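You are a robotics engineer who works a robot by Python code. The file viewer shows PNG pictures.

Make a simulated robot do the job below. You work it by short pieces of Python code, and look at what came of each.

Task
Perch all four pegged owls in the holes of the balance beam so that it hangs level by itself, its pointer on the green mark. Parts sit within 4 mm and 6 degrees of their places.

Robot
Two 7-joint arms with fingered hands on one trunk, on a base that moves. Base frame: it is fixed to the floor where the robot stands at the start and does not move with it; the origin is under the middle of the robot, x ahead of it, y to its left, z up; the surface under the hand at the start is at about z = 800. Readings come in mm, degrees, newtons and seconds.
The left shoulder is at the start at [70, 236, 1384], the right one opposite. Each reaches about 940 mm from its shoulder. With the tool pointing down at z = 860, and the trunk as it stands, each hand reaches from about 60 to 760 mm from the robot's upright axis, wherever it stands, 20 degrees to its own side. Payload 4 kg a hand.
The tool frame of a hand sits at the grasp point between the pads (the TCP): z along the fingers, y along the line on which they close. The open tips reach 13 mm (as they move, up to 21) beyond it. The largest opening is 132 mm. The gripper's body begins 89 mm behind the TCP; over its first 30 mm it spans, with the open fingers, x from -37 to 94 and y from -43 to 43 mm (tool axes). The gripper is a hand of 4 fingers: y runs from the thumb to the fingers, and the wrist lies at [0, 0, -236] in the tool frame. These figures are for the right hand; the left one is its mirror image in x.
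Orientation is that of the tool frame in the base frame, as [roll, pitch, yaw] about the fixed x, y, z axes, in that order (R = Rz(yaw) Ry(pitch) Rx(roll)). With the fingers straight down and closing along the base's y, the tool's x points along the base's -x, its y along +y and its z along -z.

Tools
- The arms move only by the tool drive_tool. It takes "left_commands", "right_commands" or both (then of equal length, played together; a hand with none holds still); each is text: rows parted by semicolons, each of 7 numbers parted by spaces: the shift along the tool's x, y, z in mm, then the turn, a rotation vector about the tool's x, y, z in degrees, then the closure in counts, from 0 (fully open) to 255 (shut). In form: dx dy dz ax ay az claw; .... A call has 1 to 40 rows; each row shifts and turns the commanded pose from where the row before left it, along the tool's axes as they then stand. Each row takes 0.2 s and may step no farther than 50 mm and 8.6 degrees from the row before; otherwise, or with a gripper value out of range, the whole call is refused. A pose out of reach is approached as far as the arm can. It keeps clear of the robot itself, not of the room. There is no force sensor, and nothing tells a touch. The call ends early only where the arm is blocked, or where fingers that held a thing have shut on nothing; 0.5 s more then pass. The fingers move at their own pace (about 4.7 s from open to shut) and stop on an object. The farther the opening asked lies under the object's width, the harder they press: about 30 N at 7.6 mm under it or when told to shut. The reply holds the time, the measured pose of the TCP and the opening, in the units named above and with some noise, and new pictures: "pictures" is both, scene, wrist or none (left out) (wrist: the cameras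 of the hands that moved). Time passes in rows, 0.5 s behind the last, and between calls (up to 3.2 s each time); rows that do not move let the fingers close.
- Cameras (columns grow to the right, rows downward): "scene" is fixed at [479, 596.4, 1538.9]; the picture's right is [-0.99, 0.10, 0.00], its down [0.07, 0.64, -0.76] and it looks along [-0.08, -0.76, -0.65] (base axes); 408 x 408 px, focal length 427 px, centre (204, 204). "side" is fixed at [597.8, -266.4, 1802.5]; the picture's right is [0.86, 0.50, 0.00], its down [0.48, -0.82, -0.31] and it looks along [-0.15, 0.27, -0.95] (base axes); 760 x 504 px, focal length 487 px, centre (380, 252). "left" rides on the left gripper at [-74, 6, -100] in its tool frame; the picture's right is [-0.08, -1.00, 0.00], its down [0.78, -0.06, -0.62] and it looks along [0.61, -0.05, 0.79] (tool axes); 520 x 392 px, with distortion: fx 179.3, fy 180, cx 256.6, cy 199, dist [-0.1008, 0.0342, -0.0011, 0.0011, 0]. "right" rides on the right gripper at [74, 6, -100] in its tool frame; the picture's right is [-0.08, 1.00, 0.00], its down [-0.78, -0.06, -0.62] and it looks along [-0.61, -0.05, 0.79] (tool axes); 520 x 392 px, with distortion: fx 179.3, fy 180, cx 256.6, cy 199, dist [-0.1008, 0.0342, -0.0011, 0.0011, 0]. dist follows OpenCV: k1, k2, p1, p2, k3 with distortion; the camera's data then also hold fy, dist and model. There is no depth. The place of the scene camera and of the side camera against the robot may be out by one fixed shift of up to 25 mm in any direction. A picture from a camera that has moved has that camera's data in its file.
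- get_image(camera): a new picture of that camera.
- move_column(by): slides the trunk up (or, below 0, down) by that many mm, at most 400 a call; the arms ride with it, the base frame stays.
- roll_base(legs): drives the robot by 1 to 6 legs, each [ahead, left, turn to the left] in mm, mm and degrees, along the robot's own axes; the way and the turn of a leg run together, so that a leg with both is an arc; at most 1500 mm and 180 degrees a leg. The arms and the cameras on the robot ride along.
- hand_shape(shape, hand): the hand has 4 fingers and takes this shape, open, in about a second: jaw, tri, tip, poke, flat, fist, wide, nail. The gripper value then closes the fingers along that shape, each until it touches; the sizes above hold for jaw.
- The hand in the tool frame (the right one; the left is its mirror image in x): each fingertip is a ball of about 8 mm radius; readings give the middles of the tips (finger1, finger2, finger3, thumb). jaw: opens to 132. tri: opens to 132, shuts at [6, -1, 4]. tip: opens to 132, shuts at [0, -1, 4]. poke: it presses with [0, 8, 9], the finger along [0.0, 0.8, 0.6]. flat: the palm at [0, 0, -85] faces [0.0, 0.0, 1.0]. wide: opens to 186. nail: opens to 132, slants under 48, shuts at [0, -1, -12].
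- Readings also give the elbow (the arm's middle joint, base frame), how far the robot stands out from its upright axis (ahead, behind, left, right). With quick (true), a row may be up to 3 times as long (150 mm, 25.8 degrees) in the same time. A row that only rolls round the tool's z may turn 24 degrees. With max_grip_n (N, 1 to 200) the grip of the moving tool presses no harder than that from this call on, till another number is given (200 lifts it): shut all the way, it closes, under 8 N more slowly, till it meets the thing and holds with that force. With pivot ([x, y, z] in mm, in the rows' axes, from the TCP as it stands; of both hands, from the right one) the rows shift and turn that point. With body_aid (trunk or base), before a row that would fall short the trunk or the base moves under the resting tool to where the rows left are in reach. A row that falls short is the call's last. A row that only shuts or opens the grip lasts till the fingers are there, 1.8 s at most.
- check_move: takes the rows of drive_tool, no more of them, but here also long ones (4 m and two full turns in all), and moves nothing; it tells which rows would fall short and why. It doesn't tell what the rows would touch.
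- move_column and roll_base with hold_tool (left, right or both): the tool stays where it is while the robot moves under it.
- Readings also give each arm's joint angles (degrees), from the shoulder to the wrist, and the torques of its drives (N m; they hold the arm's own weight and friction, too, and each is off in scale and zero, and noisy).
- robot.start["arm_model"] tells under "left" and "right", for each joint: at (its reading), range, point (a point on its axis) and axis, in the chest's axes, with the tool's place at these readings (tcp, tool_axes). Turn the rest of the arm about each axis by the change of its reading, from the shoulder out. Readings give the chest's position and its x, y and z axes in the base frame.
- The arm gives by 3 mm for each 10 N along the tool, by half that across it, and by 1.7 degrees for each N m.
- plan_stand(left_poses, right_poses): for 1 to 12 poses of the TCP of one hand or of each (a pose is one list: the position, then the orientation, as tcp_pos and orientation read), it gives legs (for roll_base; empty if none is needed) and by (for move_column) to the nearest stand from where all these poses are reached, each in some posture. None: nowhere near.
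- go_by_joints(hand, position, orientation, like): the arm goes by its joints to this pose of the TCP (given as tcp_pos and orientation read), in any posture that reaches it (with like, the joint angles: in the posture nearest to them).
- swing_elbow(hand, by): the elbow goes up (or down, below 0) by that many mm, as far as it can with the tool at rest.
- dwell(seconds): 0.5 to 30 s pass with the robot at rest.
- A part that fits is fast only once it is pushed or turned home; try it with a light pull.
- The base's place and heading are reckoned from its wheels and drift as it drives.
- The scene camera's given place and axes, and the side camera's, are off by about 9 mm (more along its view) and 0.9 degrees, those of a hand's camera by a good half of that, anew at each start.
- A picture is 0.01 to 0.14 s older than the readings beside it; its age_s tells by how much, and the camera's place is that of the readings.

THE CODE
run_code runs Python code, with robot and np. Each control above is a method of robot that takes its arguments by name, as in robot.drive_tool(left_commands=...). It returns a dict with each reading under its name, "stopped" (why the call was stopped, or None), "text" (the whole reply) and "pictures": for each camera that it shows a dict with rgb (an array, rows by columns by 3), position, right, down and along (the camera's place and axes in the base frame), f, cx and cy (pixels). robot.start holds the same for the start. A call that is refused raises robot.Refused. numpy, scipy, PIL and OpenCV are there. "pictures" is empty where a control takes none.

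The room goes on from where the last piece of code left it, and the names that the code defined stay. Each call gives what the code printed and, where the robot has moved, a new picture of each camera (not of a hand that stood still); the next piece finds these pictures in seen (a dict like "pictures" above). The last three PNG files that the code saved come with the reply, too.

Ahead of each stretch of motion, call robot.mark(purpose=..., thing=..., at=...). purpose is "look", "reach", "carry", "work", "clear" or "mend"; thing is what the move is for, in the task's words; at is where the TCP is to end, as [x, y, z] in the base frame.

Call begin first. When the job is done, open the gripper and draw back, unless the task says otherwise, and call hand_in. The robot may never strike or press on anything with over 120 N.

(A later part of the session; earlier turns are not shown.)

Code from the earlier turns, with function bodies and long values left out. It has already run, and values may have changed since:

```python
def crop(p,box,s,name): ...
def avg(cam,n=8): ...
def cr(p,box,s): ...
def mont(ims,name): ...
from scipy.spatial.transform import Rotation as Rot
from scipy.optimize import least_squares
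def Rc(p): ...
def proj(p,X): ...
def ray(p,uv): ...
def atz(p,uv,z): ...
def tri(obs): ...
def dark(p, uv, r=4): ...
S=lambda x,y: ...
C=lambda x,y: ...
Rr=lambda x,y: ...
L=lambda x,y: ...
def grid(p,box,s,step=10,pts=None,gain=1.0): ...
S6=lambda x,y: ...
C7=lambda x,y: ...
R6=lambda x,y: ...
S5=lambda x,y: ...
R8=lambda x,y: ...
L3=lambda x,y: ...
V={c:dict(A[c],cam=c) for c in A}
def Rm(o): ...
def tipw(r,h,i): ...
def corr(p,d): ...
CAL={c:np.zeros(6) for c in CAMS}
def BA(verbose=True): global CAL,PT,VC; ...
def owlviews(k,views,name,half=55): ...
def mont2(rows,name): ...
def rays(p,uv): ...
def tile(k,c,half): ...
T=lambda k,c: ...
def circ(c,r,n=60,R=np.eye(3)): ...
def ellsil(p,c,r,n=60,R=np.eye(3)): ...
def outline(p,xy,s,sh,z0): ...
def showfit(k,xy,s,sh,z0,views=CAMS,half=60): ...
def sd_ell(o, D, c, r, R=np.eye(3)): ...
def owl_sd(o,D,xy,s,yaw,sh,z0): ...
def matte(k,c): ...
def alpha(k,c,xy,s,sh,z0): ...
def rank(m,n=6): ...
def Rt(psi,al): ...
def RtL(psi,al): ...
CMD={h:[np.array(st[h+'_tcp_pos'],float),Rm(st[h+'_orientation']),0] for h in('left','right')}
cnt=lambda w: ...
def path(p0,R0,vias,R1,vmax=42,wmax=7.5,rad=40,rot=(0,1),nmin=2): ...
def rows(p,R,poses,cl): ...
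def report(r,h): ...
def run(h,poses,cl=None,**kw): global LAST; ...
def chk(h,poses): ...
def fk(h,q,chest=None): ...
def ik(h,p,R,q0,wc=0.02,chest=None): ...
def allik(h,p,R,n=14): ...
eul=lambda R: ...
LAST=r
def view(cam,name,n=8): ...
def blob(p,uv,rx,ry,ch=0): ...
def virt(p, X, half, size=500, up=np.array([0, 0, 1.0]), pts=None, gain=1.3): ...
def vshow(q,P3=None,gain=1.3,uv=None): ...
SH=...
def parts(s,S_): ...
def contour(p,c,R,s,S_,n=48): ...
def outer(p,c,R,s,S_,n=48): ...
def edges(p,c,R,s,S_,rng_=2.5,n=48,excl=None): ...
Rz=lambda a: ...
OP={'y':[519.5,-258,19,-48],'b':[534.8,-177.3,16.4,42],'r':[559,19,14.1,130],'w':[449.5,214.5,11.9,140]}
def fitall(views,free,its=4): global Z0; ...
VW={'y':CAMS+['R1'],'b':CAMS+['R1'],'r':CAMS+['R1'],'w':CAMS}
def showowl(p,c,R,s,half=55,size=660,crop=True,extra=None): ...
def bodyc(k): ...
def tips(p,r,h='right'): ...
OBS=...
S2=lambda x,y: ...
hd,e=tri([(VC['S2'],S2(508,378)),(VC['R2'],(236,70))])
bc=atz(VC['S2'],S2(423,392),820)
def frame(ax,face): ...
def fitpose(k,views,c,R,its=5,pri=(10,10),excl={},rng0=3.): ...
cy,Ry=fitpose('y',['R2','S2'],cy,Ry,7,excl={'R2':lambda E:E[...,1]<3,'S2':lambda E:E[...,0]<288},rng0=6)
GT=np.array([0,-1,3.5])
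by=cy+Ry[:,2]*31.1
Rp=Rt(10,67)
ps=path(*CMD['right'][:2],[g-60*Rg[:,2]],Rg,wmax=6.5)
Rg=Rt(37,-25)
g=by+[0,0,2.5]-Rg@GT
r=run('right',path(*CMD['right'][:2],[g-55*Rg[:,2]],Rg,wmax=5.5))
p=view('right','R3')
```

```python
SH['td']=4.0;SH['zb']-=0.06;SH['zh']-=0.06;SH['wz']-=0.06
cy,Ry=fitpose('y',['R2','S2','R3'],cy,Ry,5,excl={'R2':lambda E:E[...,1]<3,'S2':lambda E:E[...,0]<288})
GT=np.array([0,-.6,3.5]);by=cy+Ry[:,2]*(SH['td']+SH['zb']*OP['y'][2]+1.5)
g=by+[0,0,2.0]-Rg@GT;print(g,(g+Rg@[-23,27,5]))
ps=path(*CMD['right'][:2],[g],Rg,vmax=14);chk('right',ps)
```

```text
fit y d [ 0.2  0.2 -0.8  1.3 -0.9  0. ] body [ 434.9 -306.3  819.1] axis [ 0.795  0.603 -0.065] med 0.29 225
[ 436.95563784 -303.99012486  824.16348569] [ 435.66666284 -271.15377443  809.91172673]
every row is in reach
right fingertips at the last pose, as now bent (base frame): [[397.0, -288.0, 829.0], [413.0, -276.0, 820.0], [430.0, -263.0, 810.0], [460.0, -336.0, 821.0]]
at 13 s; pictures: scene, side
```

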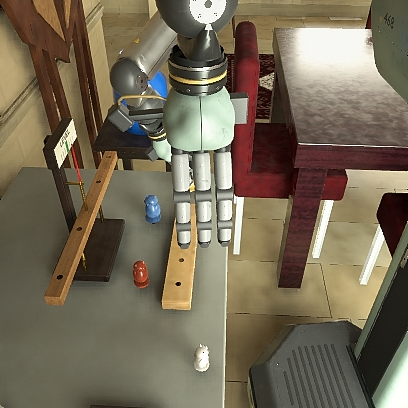

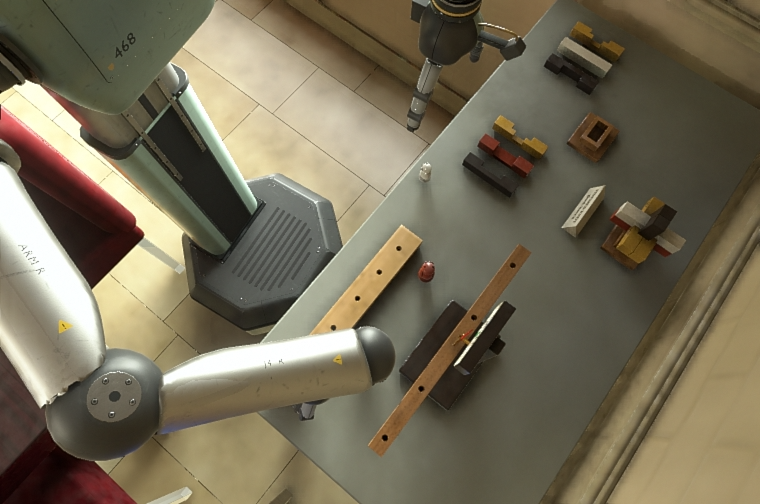

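```python
r=run('right',ps,cnt(50))
p=view('right','R4')
c4,R4=fitpose('y',['R4'],cy,Ry,3,pri=(1,1))
mont([showowl(VC['R4'],cy,Ry,OP['y'][2],60,800,False,tips(VC['R4'],r))],'a.png')
```

```text
t 14.3 stop None right [438.2, -304.4, 823.9] err [ 1.2 -0.4 -0.3] [ 0.08  0.19 -0.08] w 50.1 
 tips [[23.8, 33.1, 4.4], [-0.1, 32.7, 5.4], [-23.4, 32.8, 5.1], [0.5, -34.1, 4.5]] 
 q [77.0, 26.8, -123.2, 74.3, -73.7, 4.2, 12.9] tq [23.29, 0.2, 6.07, -0.19, -0.61, -0.04, -0.03] elbow [380.4, -369.3, 1297.0] chest [5.6, -0.2, 1385.0]
fit y d [ 0.9  0.2 -0.2  0.3  0.9  0.2] body [ 435.8 -306.1  818.9] axis [ 0.792  0.607 -0.074] med 0.29 151
at 14 s; pictures: scene, right, side, a.png
```

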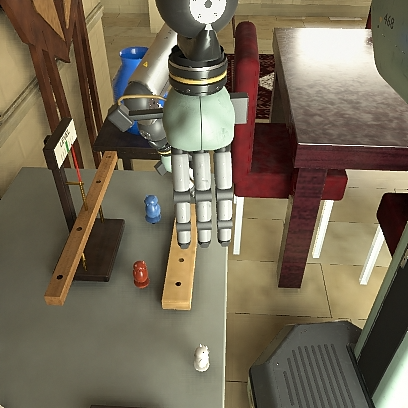

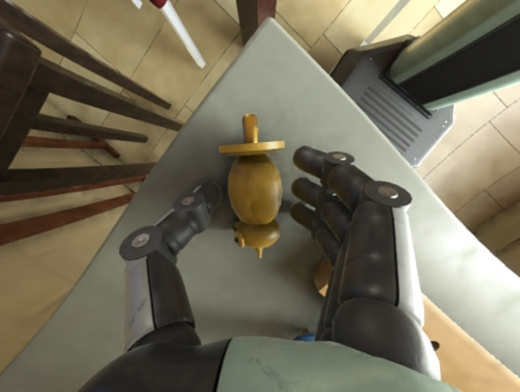

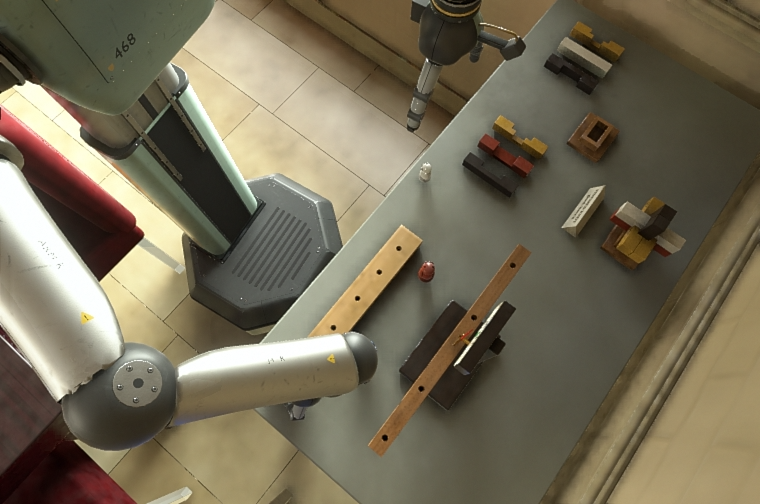

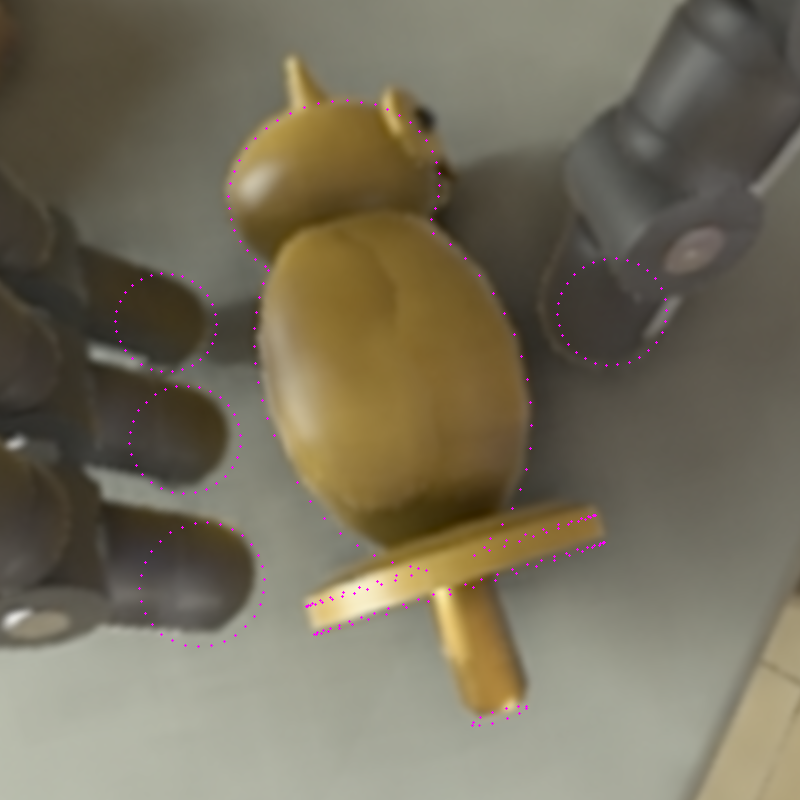

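```python
def grip(h,w,n=1,**kw): return run(h,[(CMD[h][0],CMD[h][1])]*n,cnt(w),**kw)
r=grip('right',32,max_grip_n=18)
p=view('right','R5')
c5,R5=fitpose('y',['R5'],c4,R4,4,pri=(3,3))
mont([showowl(VC['R5'],c5,R5,OP['y'][2],60,800,False,tips(VC['R5'],r))],'a.png')
```

```text
t 15.8 stop None right [437.8, -303.9, 824.1] err [ 0.8  0.1 -0.1] [ 0.19 -0.1   0.06] w 33.5 
 tips [[22.7, 21.7, 5.1], [0.4, 28.2, 5.1], [-22.1, 23.2, 3.4], [0.2, -23.9, 3.2]] 
 q [77.0, 26.9, -123.1, 74.7, -73.7, 4.1, 13.1] tq [22.67, -0.69, 5.78, -0.63, -0.86, 0.24, -0.05] elbow [381.0, -371.8, 1295.4] chest [5.8, -0.1, 1385.0]
fit y d [-1.8  1.8  2.8 -1.6 -0.9  1.3] body [ 434.  -304.2  821.7] axis [ 0.779  0.622 -0.078] med 0.29 134
at 16 s; pictures: scene, right, side, a.png
```

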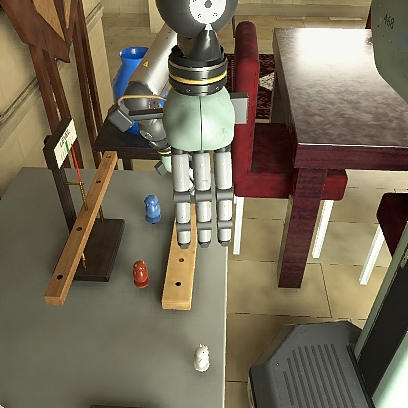

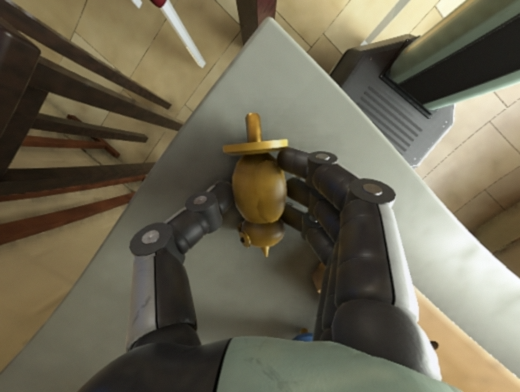

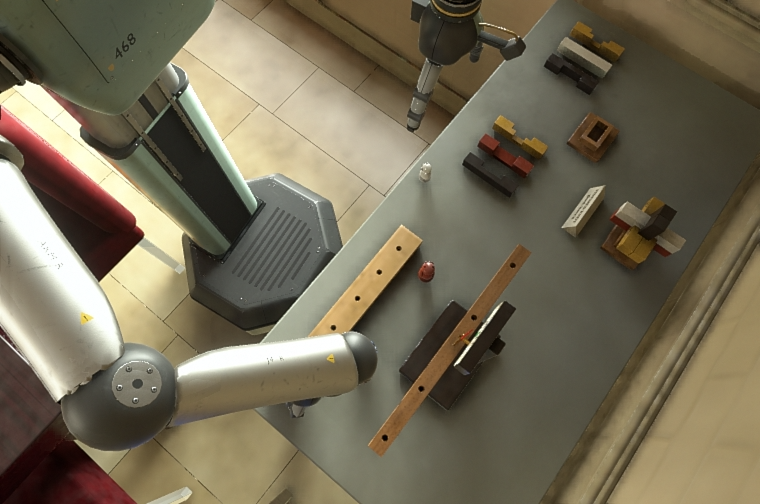

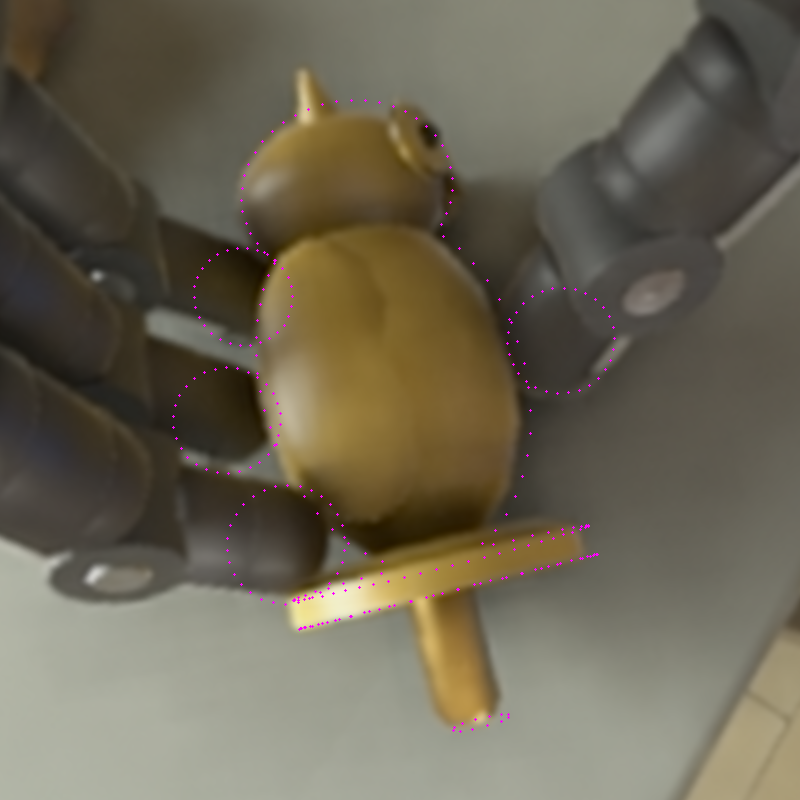

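```python
SH.update(rp=4.4,L=17.5,ch=1.3)
def contour(p,c,R,s,S_,n=48):
    out=[circ(c,S_['rd']*s,n,R),circ(c+R[:,2]*S_['td'],S_['rd']*s,n,R)]
    for cc,r in parts(s,S_): out.append(ellsil(p,c+R@cc,r,n,R))
    a=R[:,2];e=np.cross(a,c-np.array(p['position']));e/=np.linalg.norm(e);h=n//2
    z=np.linspace(0,S_['L']-S_['ch']-.5,h)
    out.append(np.r_[c+e*S_['rp']-np.outer(z,a),c-e*S_['rp']-np.outer(z[::-1],a)])
    out.append(circ(c-a*S_['L'],S_['rp']-S_['ch'],n,R))
    z=np.linspace(.8,S_['td']-.8,h)
    out.append(np.r_[c+e*S_['rd']*s+np.outer(z,a),c-e*S_['rd']*s+np.outer(z[::-1],a)])
    return np.array(out)
def outer(p,c,R,s,S_,n=48):
    Cn=contour(p,c,R,s,S_,n);o=np.array(p['position']);D=Cn.reshape(-1,3)-o;D/=np.linalg.norm(D,axis=1)[:,None]
    E=[(np.zeros(3),[S_['rd']*s]*2+[.01]),(np.array([0,0,S_['td']]),[S_['rd']*s]*2+[.01])]+parts(s,S_)
    sd=np.array([sd_ell(o,D,c+R@cc,r,R) for cc,r in E]).reshape(len(E),len(Cn),n)
    for i in range(len(E)): sd[i,i]=9
    sd[:2,8]=9
    m=sd.min(0)>0.2;a=R[:,2];ho=(o-c)@a;f=(o-c)-a*ho;f/=np.linalg.norm(f)
    def front(i,cc,r): return (Cn[i]-cc)@f/r
    m[0]&=front(0,c,S_['rd']*s)*np.sign(ho)>.3;m[1]&=front(1,c,S_['rd']*s)*np.sign(ho-S_['td'])<-.3
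    m[7]&=(front(7,c,S_['rp']-S_['ch'])*np.sign(ho+S_['L'])>.8)&(np.arange(n)%2==0)
    for i in(6,8): m[i,[0,n//2-1,n//2,n-1]]=False
    m[6]&=np.arange(n)%2==0;m[8]&=np.arange(n)%5==2
    return Cn,m
def fexcl(v,h='right'):
    r=V[v]['rd'];p=VC[v];T_=np.array(r[h+'_tcp_pos']);R_=Rm(r[h+'_orientation']);B=[]
    for i,t in enumerate(r[h+'_fingertips']):
        k=np.array([t[0],np.sign(t[1])*64,-36.])
        for a in np.linspace(0,1,9): B.append((T_+R_@(np.array(t)*(1-a)+k*a),10.5+3*a))
    def ex(E):
        D=rays(p,E.reshape(-1,2));o=p['position']
        m=np.any([np.linalg.norm(np.cross(D,c-o),axis=1)<r_ for c,r_ in B],0).reshape(E.shape[:-1]);H,W=p['rgb'].shape[:2]
        return m|(E[...,0]<3)|(E[...,1]<3)|(E[...,0]>W-3)|(E[...,1]>H-3)
    return ex
# refine the shape on the clean views of the lying owl
free=['rd','td','hb','zb','rhx','rhy','hh','zh','wx','wy','wz','wa','wc','L','rp'];s=OP['y'][2]
ex={'R2':lambda E:E[...,1]<3,'S2':lambda E:E[...,0]<288}
for it in range(4):
    ED={v:edges(VC[v],cy,Ry,s,SH,1.5 if v=='S2' else 2.5,excl=ex.get(v)) for v in['R2','S2','R3','R4']}
    x0=np.r_[np.zeros(9),[SH[f] for f in free]]
    def res(x):
        S_=dict(SH);S_.update(zip(free,x[9:]));R_=Rot.from_rotvec(np.radians(x[3:6])).as_matrix()@Ry;r=[]
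        for v,(E,N,w) in ED.items():
            uv=proj(VC[v],contour(VC[v],cy+x[:3]+(x[6:9] if v=='R4' else 0),R_,s,S_).reshape(-1,3)).reshape(E.shape);r.append((((uv-E)*N).sum(-1)*w)[w>0])
        return np.r_[np.concatenate(r),x[:6]/5,x[6:9]/1.5,(x-x0)[9:]*np.array([.3 if f in('td','L','rp') else 8 for f in free])]
    so=least_squares(res,x0,loss='cauchy',f_scale=.4,max_nfev=20);x=so.x
    cy=cy+x[:3];Ry=Rot.from_rotvec(np.radians(x[3:6])).as_matrix()@Ry;SH.update(zip(free,x[9:]))
print(x[:9].round(2),{k:round(float(v),2) for k,v in SH.items()},np.median(abs(so.fun)),cy,Ry[:,2])
c5,R5=fitpose('y',['R5'],cy+Rg@[0,2.5,0],Ry,5,pri=(3,3),excl={'R5':fexcl('R5')})
def showowl(p,c,R,s,half=55,size=660,crop=True,extra=None):
    q=virt(p,c+R[:,2]*1.3*s,half,size);Cn,m=outer(p,c,R,s,SH);P3=Cn[m]
    if extra is not None: P3=np.r_[P3,extra]
    im=vshow(q,P3);return im.crop((size//6,0,size*5//6,size)) if crop else im
mont([showowl(VC['R3'],cy,Ry,s,60,700,False),showowl(VC['R5'],c5,R5,s,60,700,False)],'a.png')
def TR(r,h='right'): return np.array(r[h+'_tcp_pos']),Rm(r[h+'_orientation'])
def inhand(r,c,R):
    T_,R_=TR(r);o=(R_.T@(c-T_),R_.T@R);print('in hand: disc',o[0].round(1),'axis',o[1][:,2].round(3),'tip',(o[0]-o[1][:,2]*SH['L']).round(1));return o
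IH=inhand(r,c5,R5)
def align(R0,ax_t,up):
    a=R0@ax_t;w=np.cross(a,up);return Rot.from_rotvec(w/np.linalg.norm(w)*np.arctan2(np.linalg.norm(w),a@up)).as_matrix()@R0
Z=np.array([0,0,1.])
Rp=align(Rt(20,68),IH[1][:,2],Z);tp=PT['b3']+Z*(SH['L']+45)-Rp@IH[0];print(tp,Rp.round(2))
ps=path(*CMD['right'][:2],[g+[5,3,110],tp+[-60,-35,10],tp],Rp,vmax=32,wmax=6.5,rad=70,rot=(.08,.95))
print(len(ps));chk('right',ps)
for p_,R_ in ps: print(p_.round(0),[(p_+R_@t).round(0) for t in([23,30,5],[94,0,-89],[23,75,-35],IH[0]-IH[1][:,2]*18)])
```

```text
[ 0.02  0.   -0.07 -0.47 -0.44  0.05  0.82  0.25 -0.07] {'rd': 1.14, 'td': 4.15, 'hb': 1.41, 'zb': 1.41, 'rhx': 0.87, 'rhy': 0.9, 'hh': 0.64, 'zh': 3.03, 'wx': -0.12, 'wy': 0.66, 'wz': 1.43, 'wa': 0.6, 'wb': 0.28, 'wc': 1.08, 'L': 17.9, 'rp': 4.73, 'ch': 1.3} 0.21618410626878437 [ 410.51351518 -324.79519006  821.49858709] [ 0.79266252  0.6066009  -0.06100384]
fit y d [-0.3  0.9 -0.1 -0.1  0.   1.5] body [ 433.6 -302.9  819.5] axis [ 0.777  0.627 -0.062] med 0.19 108
in hand: disc [29.8  2.3 16.7] axis [-0.932  0.032 -0.362] tip [46.4  1.7 23.2]
[ 650.54661844 -195.45570739 1021.66659337] [[-0.35 -0.34  0.87]
 [-0.1   0.94  0.33]
 [-0.93  0.03 -0.36]]
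19
every row is in reach
right fingertips at the last pose, as now bent (base frame): [[639.0, -175.0, 999.0], [646.0, -169.0, 1021.0], [654.0, -171.0, 1043.0], [661.0, -217.0, 1020.0]]
[ 437. -304.  831.] [array([ 401., -294.,  836.]), array([ 399., -332.,  951.]), array([ 387., -248.,  872.]), array([ 395., -334.,  829.])]
[ 438. -303.  846.] [array([ 402., -293.,  851.]), array([ 400., -332.,  966.]), array([ 388., -247.,  887.]), array([ 395., -333.,  845.])]
[ 439. -303.  867.] [array([ 402., -292.,  870.]), array([ 393., -335.,  983.]), array([ 387., -247.,  907.]), array([ 396., -332.,  862.])]
[ 440. -302.  888.] [array([ 404., -291.,  888.]), array([ 383., -340.,  997.]), array([ 385., -248.,  926.]), array([ 398., -330.,  877.])]
[ 445. -300.  908.] [array([ 409., -288.,  905.]), array([ 376., -342., 1009.]), array([ 387., -247.,  944.]), array([ 403., -326.,  892.])]
[ 453. -296.  927.] [array([ 418., -283.,  921.]), array([ 375., -342., 1019.]), array([ 394., -243.,  959.]), array([ 413., -321.,  905.])]
[ 465. -290.  943.] [array([ 430., -277.,  935.]), array([ 378., -340., 1024.]), array([ 403., -238.,  973.]), array([ 427., -313.,  916.])]
[ 479. -283.  957.] [array([ 446., -269.,  946.]), array([ 384., -335., 1027.]), array([ 416., -232.,  983.]), array([ 444., -304.,  925.])]
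[ 495. -276.  969.] [array([ 463., -260.,  956.]), array([ 392., -330., 1026.]), array([ 430., -225.,  992.]), array([ 462., -294.,  933.])]
[ 511. -268.  980.] [array([ 481., -251.,  964.]), array([ 403., -323., 1024.]), array([ 445., -217.,  999.]), array([ 482., -284.,  940.])]
[ 527. -260.  990.] [array([ 499., -242.,  973.]), array([ 414., -315., 1021.]), array([ 460., -209., 1006.]), array([ 502., -273.,  947.])]
[ 544. -253. 1001.] [array([ 517., -233.,  982.]), array([ 427., -307., 1017.]), array([ 476., -201., 1013.]), array([ 522., -263.,  955.])]
[ 561. -244. 1011.] [array([ 536., -223.,  991.]), array([ 442., -297., 1013.]), array([ 493., -192., 1019.]), array([ 543., -252.,  962.])]
[ 578. -236. 1019.] [array([ 556., -213.,  998.]), array([ 459., -286., 1007.]), array([ 510., -183., 1023.]), array([ 565., -240.,  969.])]
[ 596. -227. 1025.] [array([ 576., -202., 1003.]), array([ 478., -274.,  999.]), array([ 529., -173., 1026.]), array([ 588., -228.,  973.])]
[ 614. -217. 1027.] [array([ 597., -191., 1005.]), array([ 499., -260.,  987.]), array([ 548., -162., 1025.]), array([ 611., -215.,  975.])]
[ 632. -206. 1025.] [array([ 617., -179., 1002.]), array([ 520., -246.,  972.]), array([ 567., -150., 1019.]), array([ 634., -202.,  973.])]
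[ 645. -199. 1023.] [array([ 631., -171., 1000.]), array([ 534., -237.,  967.]), array([ 581., -142., 1016.]), array([ 648., -194.,  971.])]
[ 651. -195. 1022.] [array([ 637., -168.,  999.]), array([ 540., -234.,  966.]), array([ 586., -139., 1015.]), array([ 654., -191.,  970.])]
at 16 s; pictures: scene, side, a.png
```

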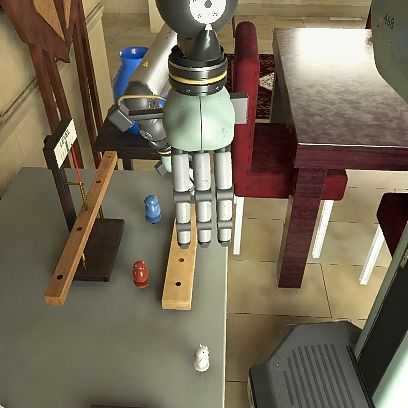

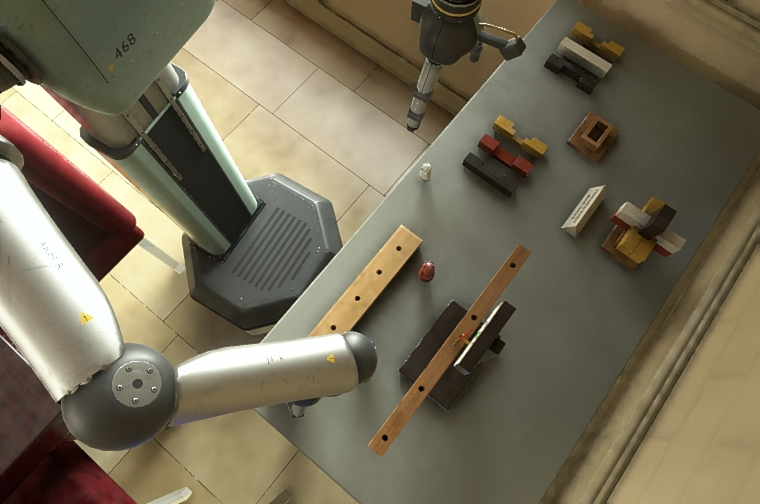

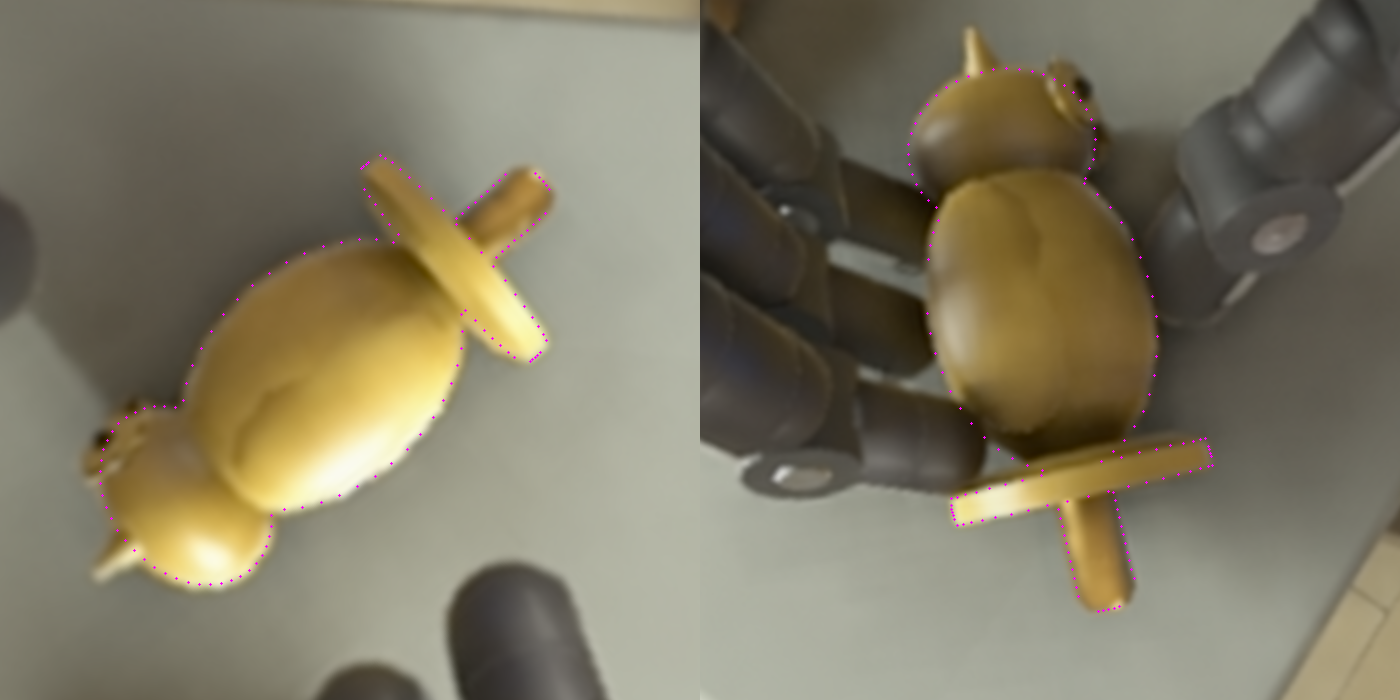

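```python
fl=lambda v:[float(x) for x in v]
def held(k,name,views=(),pri=(3,5),its=5,ex=None):
    global IH
    view('right',name);T_,R_=TR(LAST);e={name:fexcl(name)}
    for v in views: e[v]=fexcl(v)
    if ex: e.update(ex)
    c,R=fitpose(k,[name]+list(views),T_+R_@IH[0],R_@IH[1],its,pri=pri,excl=e);old=IH;IH=inhand(LAST,c,R)
    return c,R,np.linalg.norm(old[0]-IH[0])
robot.mark(purpose='carry',thing='yellow owl',at=fl(PT['b3']-Rp@IH[0]))
r=run('right',ps[:3])
c,R_,d=held('y','R6')
dif=np.abs(V['R6']['rgb'][165:215,240:280]-V['R5']['rgb'][165:215,240:280]).mean();print(d,dif)
if d<1.5 and dif<25:
    r=run('right',path(*CMD['right'][:2],[g+[5,3,110],tp+[-60,-35,10],tp],Rp,vmax=32,wmax=6.5,rad=70,rot=(.0,.95)))
    view('side','S7');view('scene','C7');c,R_,d=held('y','R7')
    mont([showowl(VC[v],c,R_,s,95,600,False,circ(PT['b3'],5.3,16)) for v in('R7','S7','C7')],'a.png')
```

```text
t 17.0 stop None right [438.9, -301.5, 868.2] err [0.  1.3 1.3] [-0.08  0.23 -0.04] w 32.0 
 tips [[23.2, 23.2, 4.9], [-0.3, 23.8, 5.2], [-23.0, 23.5, 5.1], [0.1, -25.0, 3.0]] 
 q [82.0, 33.6, -120.2, 86.0, -75.0, 1.2, 17.2] tq [21.8, -0.49, 6.79, -0.14, -0.55, 0.18, -0.04] elbow [369.2, -404.0, 1327.4] chest [5.5, -0.5, 1385.0]
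fit y d [ 0.4 -2.  -0.6  1.1 -1.6 -0.9] body [ 435.4 -302.3  862.7] axis [0.795 0.605 0.038] med 0.09 100
in hand: disc [30.   0.9 18.6] axis [-0.919  0.017 -0.393] tip [46.4  0.6 25.7]
2.3489196642802055 46.568125
at 17 s; pictures: scene, right, side
```

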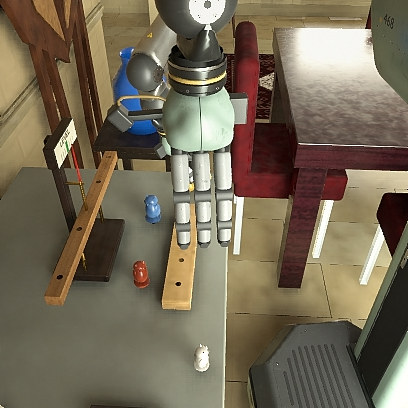

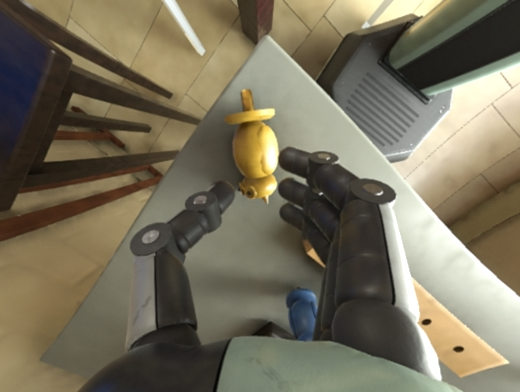

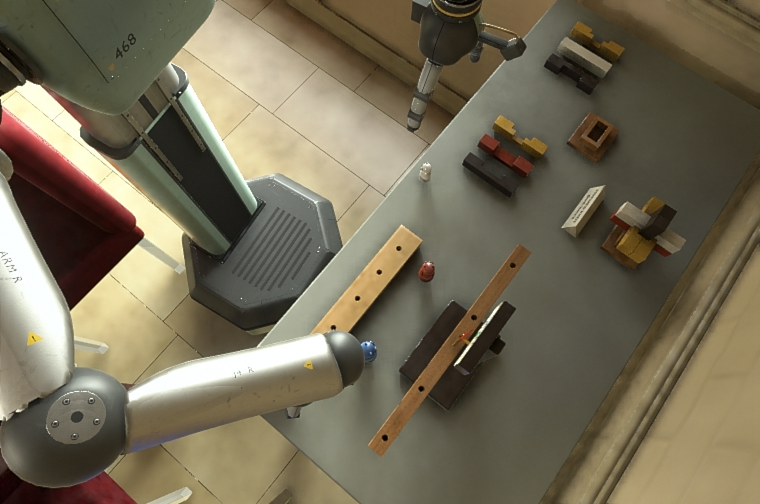

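```python
b_=atz(VC['R6'],(255.5,150),819.6);h_=atz(VC['R6'],(259,187),817.6);t_=atz(VC['R6'],(245.5,90),822.6)
R6_=frame(h_-t_,np.array([.55,-.7,.45]));c6=b_-R6_[:,2]*31.3
c6,R6_=fitpose('y',['R6'],c6,R6_,6,pri=(2,3),excl={'R6':fexcl('R6')})
mont([showowl(VC['R6'],c6,R6_,s,60,700,False)],'a.png')
print(np.degrees(np.arctan2(R6_[1,2],R6_[0,2])))
```

```text
fit y d [ 1.6 -0.2  0.3  0.7 -1.7  0.2] body [ 420.  -318.7  819.9] axis [ 0.762  0.647 -0.029] med 0.21 122
40.34602252340602
at 17 s; pictures: a.png
```

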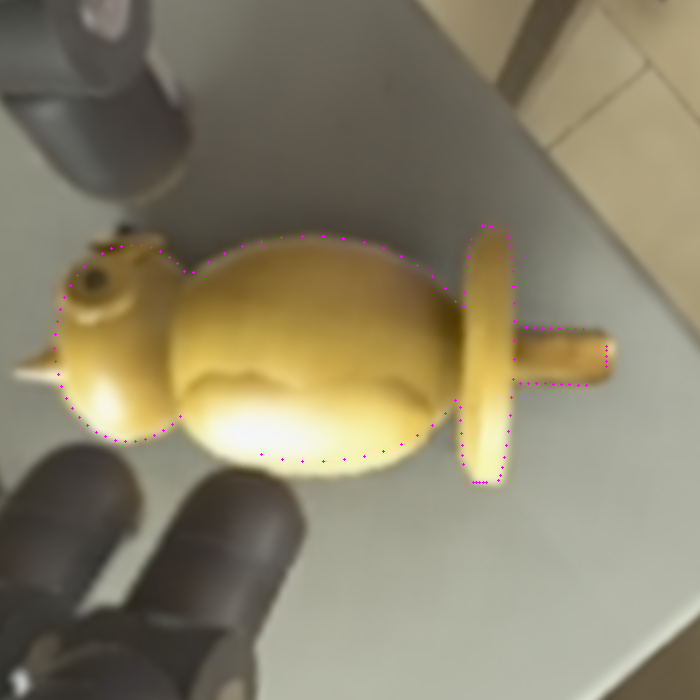

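```python
SH['wy']=.85;SH['wx']=-.15
c6,R6_=fitpose('y',['R6'],c6,R6_,4,pri=(1.5,4),excl={'R6':fexcl('R6')})
GT=np.array([0,0.3,4.2]);by=c6+R6_[:,2]*(SH['td']+SH['zb']*s+1.0);by[2]=819.5
Rg=Rt(40,-21);g=by+[0,0,-0.5]-Rg@GT;print(g,g+Rg@[-23,27,5])
robot.mark(purpose='mend',thing='yellow owl',at=fl(g))
ps=path(*CMD['right'][:2],[g-44*Rg[:,2]],Rg,vmax=3.0,nmin=3)[:0]
mid_=g-42*Rg[:,2]
ps=path(*CMD['right'][:2],[mid_],Rg,nmin=3)+path(mid_,Rg,[g],Rg,vmax=12)
r=run('right',ps,cnt(53))
view('right','R7');c7,R7=fitpose('y',['R7'],c6,R6_,4,pri=(2,3),excl={'R7':fexcl('R7')});IH=inhand(r,c7,R7)
print('body in tool',(IH[0]+IH[1][:,2]*31.3).round(1))
mont([showowl(VC['R7'],c7,R7,s,60,700,False,tips(VC['R7'],r))],'a.png')
```

```text
fit y d [-0.1 -0.1 -0.1 -1.3 -1.3  0. ] body [ 420.  -318.8  819.8] axis [ 0.762  0.647 -0.027] med 0.28 137
[ 422.08271392 -317.39332125  822.92103779] [ 419.80359383 -284.05973327  810.01067282]
t 19.5 stop None right [423.3, -316.4, 822.5] err [ 1.2  1.  -0.4] [-0.21 -0.04  0.07] w 52.4 
 tips [[23.3, 33.6, 5.4], [-0.1, 34.1, 5.8], [-23.4, 33.9, 4.7], [-0.3, -34.6, 3.2]] 
 q [77.4, 33.4, -122.3, 83.6, -70.6, -2.4, 12.4] tq [20.91, 0.29, 6.15, 0.38, -0.45, -0.02, -0.02] elbow [362.3, -403.9, 1303.8] chest [5.5, -0.4, 1385.0]
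fit y d [-0.3 -1.1 -1.9 -0.4  0.  -0.3] body [ 419.7 -319.9  817.9] axis [ 0.765  0.643 -0.031] med 0.29 137
in hand: disc [32.6 -0.3 16.4] axis [-0.944 -0.    -0.331] tip [49.5 -0.3 22.3]
body in tool [ 3.1 -0.3  6.1]
at 19 s; pictures: scene, right, side, a.png
```

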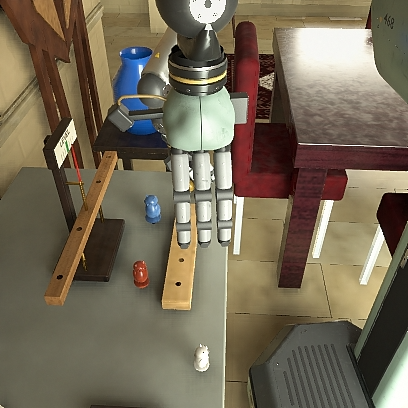

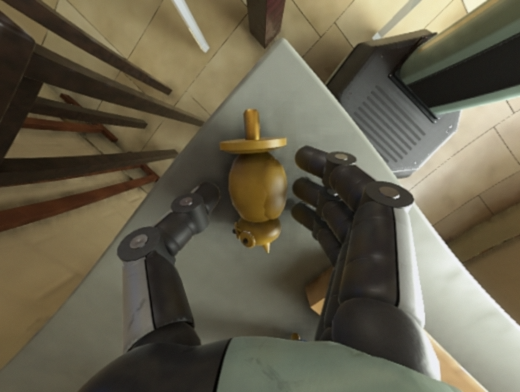

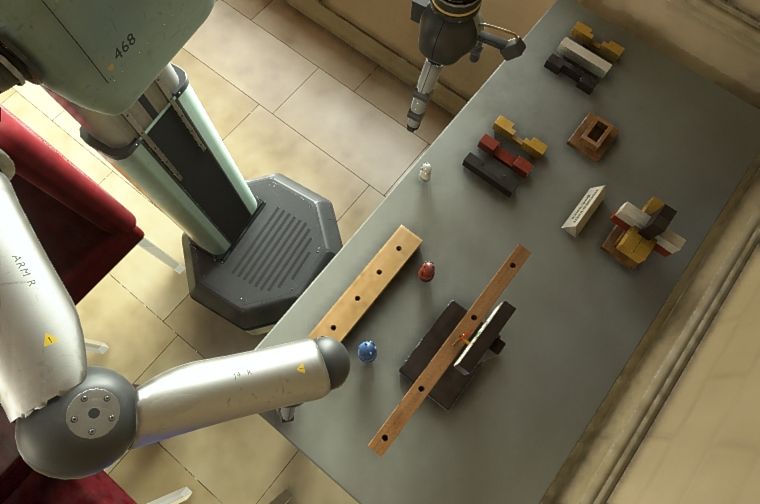

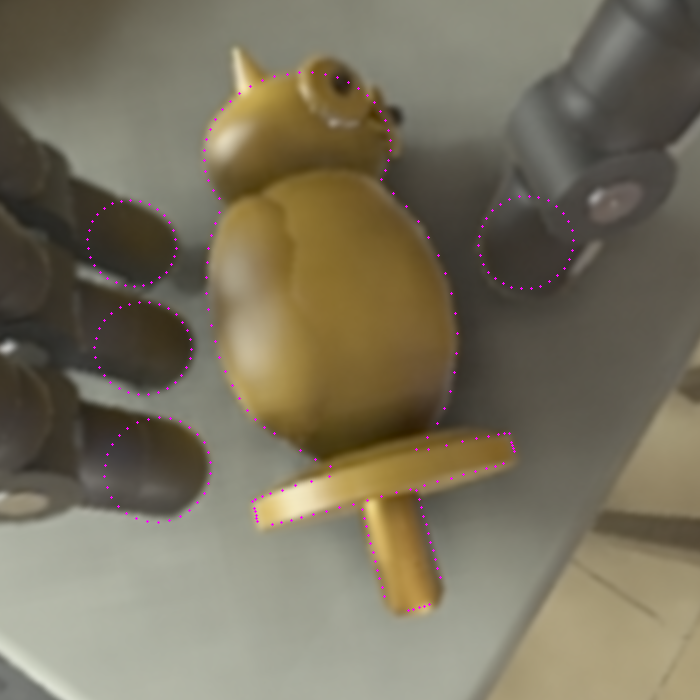

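```python
g2=CMD['right'][0]+Rg@[1.4,0,0.5]
r=run('right',[(g2,Rg),(g2,Rg)],255,max_grip_n=25)
IH=inhand(r,c7,R7)
c,R_,d=held('y','R8');print('body in tool',(IH[0]+IH[1][:,2]*31.3).round(1))
mont([showowl(VC['R8'],c,R_,s,60,700,False,tips(VC['R8'],r))],'a.png')
```

```text
t 20.3 stop None right [421.5, -317.2, 822.0] err [ 0.6  1.1 -1. ] [-0.06  0.08  0.3 ] w 39.3 
 tips [[23.3, 26.3, 4.9], [0.6, 26.1, 5.1], [-22.4, 27.6, 4.7], [0.7, -29.2, 2.5]] 
 q [77.4, 33.7, -122.3, 83.9, -70.4, -2.5, 12.3] tq [21.39, 0.32, 5.56, -0.27, -0.52, -0.16, -0.04] elbow [364.2, -404.6, 1301.4] chest [5.3, -0.1, 1385.0]
in hand: disc [31.1 -0.8 15.3] axis [-0.944 -0.004 -0.331] tip [48.  -0.7 21.2]
fit y d [ 0.9  0.6  1.1 -0.7 -0.9  0.3] body [ 420.6 -319.3  819.1] axis [ 0.763  0.646 -0.027] med 0.29 117
in hand: disc [30.4 -1.  14. ] axis [-0.942 -0.    -0.335] tip [47.3 -1.  19.9]
body in tool [ 0.9 -1.   3.5]
at 20 s; pictures: scene, right, side, a.png
```

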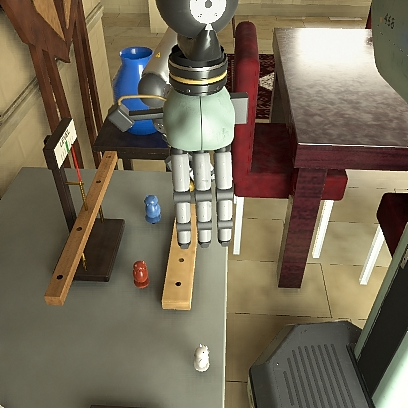

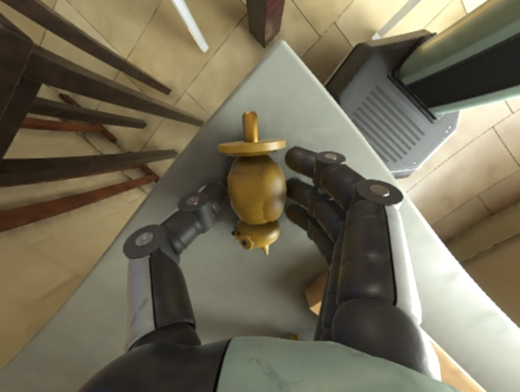

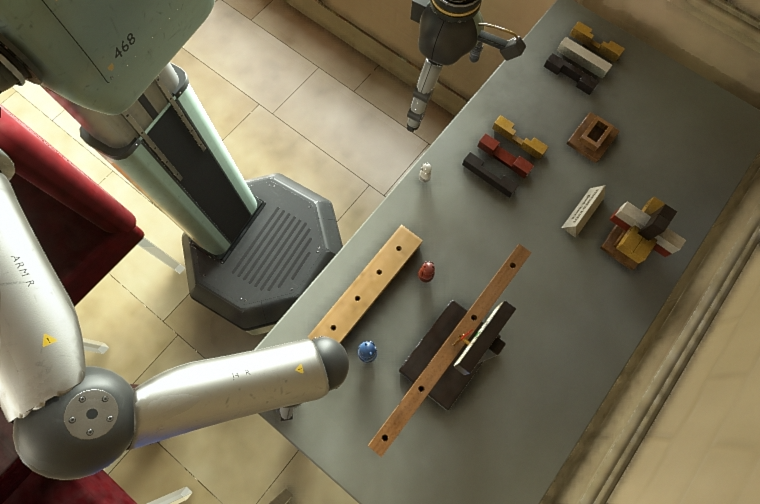

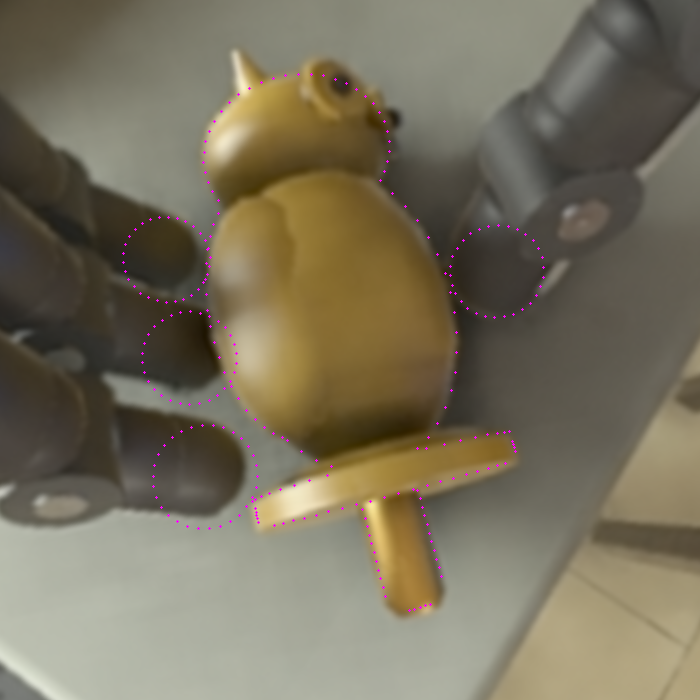

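```python
def wait(t,h='right'):
    global LAST
    LAST=robot.dwell(seconds=t);report(LAST,h);return LAST
r=wait(0.5)
c,R_,d=held('y','R9');print('body in tool',(IH[0]+IH[1][:,2]*31.3).round(1))
mont([showowl(VC['R9'],c,R_,s,60,700,False,tips(VC['R9'],r))],'a.png')
```

```text
t 20.8 stop None right [421.8, -317.3, 822.0] err [ 0.9  1.  -1. ] [-0.14  0.02  0.34] w 35.3 
 tips [[23.2, 20.2, 4.8], [0.6, 26.1, 5.1], [-22.5, 24.4, 4.8], [0.7, -29.2, 2.5]] 
 q [77.4, 33.7, -122.3, 83.8, -70.4, -2.5, 12.4] tq [20.87, -0.2, 5.62, 0.03, -0.55, -0.18, -0.03] elbow [364.2, -404.6, 1301.4] chest [5.3, -0.1, 1385.0]
fit y d [ 0.6 -0.8  0.1  0.9  0.4 -0.1] body [ 421.5 -320.2  819.2] axis [ 0.763  0.646 -0.023] med 0.44 108
in hand: disc [30.5 -1.9 14. ] axis [-0.941 -0.002 -0.339] tip [47.3 -1.9 20.1]
body in tool [ 1.  -2.   3.4]
at 21 s; pictures: scene, right, side, a.png
```

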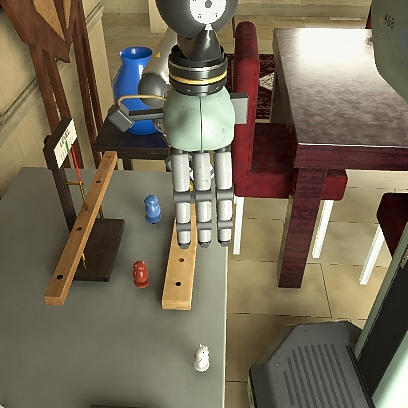

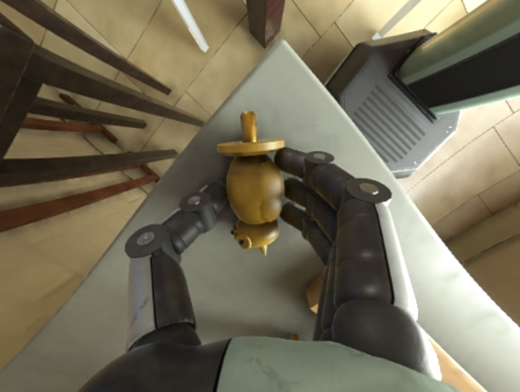

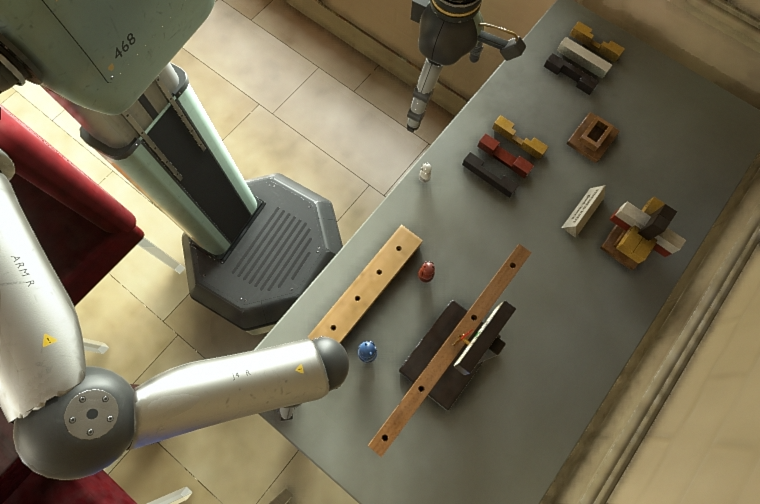

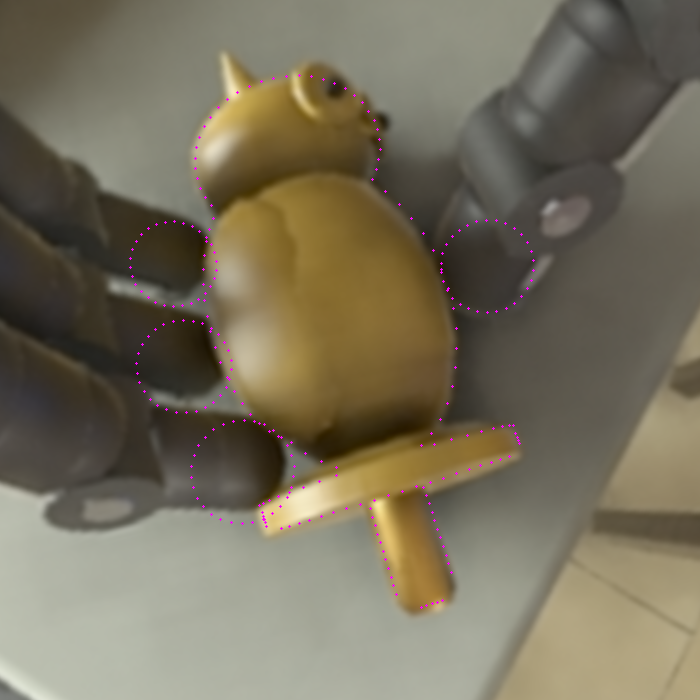

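```python
Rp=align(Rt(20,70),IH[1][:,2],Z)
robot.mark(purpose='carry',thing='yellow owl',at=fl(PT['b3']-Rp@IH[0]))
g=CMD['right'][0].copy()
r=run('right',path(*CMD['right'][:2],[g+[0,0,24]],Rg,vmax=9))
c,R_,d=held('y','R10');print('body in tool',(IH[0]+IH[1][:,2]*31.3).round(1),d)
mont([showowl(VC['R10'],c,R_,s,60,700,False,tips(VC['R10'],r))],'a.png')
```

```text
t 22.1 stop None right [421.3, -318.1, 846.8] err [ 0.4  0.2 -0.2] [-0.27  0.03  0.17] w 21.5 
 tips [[23.5, 9.3, 5.6], [-0.2, 16.8, 4.7], [-22.5, 16.2, 4.7], [0.2, -23.0, 3.2]] 
 q [80.6, 35.1, -122.7, 88.0, -72.1, -1.8, 14.3] tq [21.91, 0.23, 6.59, 0.46, -0.72, 0.01, 0.04] elbow [364.5, -414.5, 1321.1] chest [5.6, -0.4, 1385.0]
fit y d [-0.4 -0.1  1.2 -0.3  0.3  1. ] body [ 420.5 -321.1  845.1] axis [ 0.753  0.657 -0.032] med 0.14 82
in hand: disc [31.4 -2.3 12.9] axis [-0.943  0.016 -0.331] tip [48.2 -2.6 18.8]
body in tool [ 1.8 -1.8  2.5] 1.4968351699521905
at 24 s; pictures: scene, right, side, a.png
```

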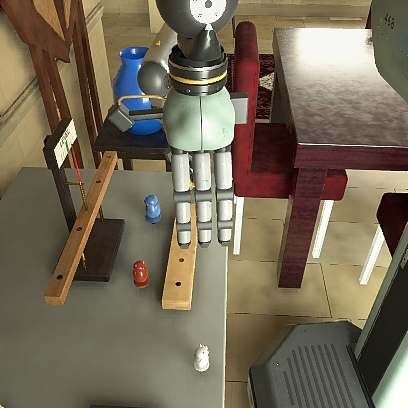

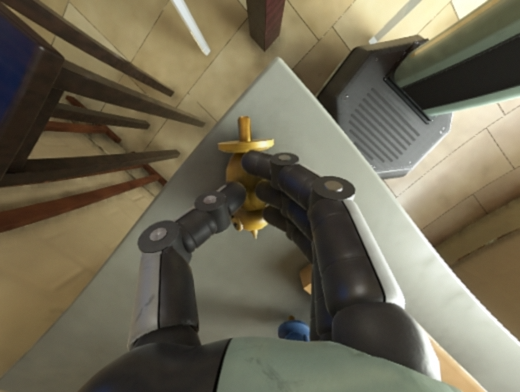

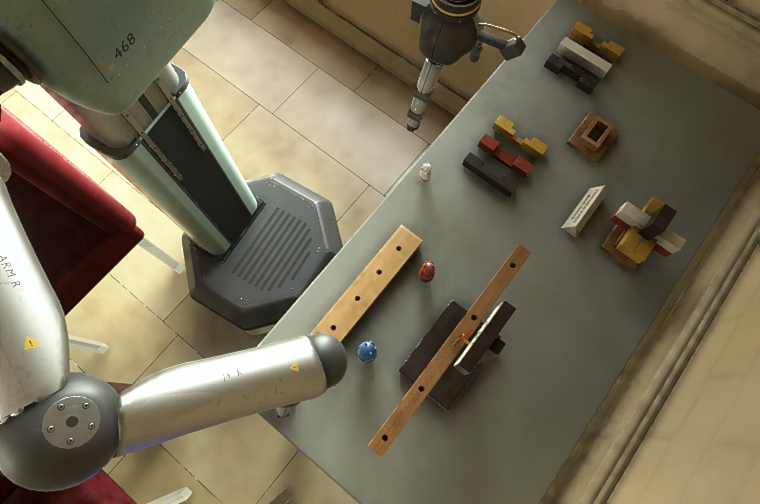

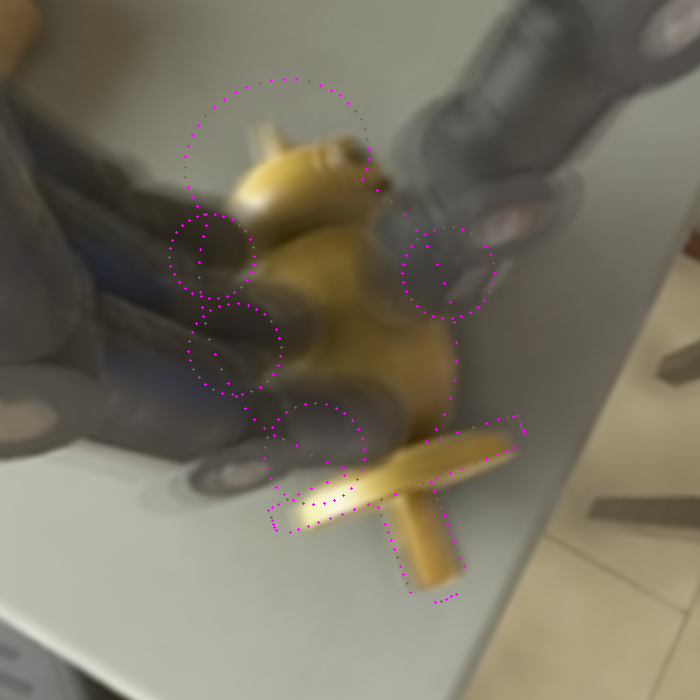

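```python
robot.mark(purpose='mend',thing='yellow owl',at=fl(g))
Rg=Rt(40,-18)
r=run('right',path(*CMD['right'][:2],[CMD['right'][0]+[0,0,1.]],Rg,nmin=8),cnt(54))
view('right','R11')
b_=atz(VC['R11'],(249,182),819.4)
grid(VC['R11'],(160,90,350,270),5,10).save('a.png')
```

```text
t 25.8 stop None right [421.2, -318.8, 847.3] err [ 0.3 -0.5 -0.7] [-0.2   0.09  0.13] w 54.6 
 tips [[23.1, 34.9, 4.5], [0.3, 35.4, 4.5], [-23.0, 34.9, 5.1], [-0.4, -36.8, 3.6]] 
 q [81.0, 37.9, -122.3, 90.9, -69.9, -3.7, 14.1] tq [21.48, 0.06, 6.53, 0.46, -0.42, -0.01, 0.02] elbow [355.2, -426.2, 1325.4] chest [5.5, -0.5, 1385.0]
at 26 s; pictures: scene, right, side, a.png
```

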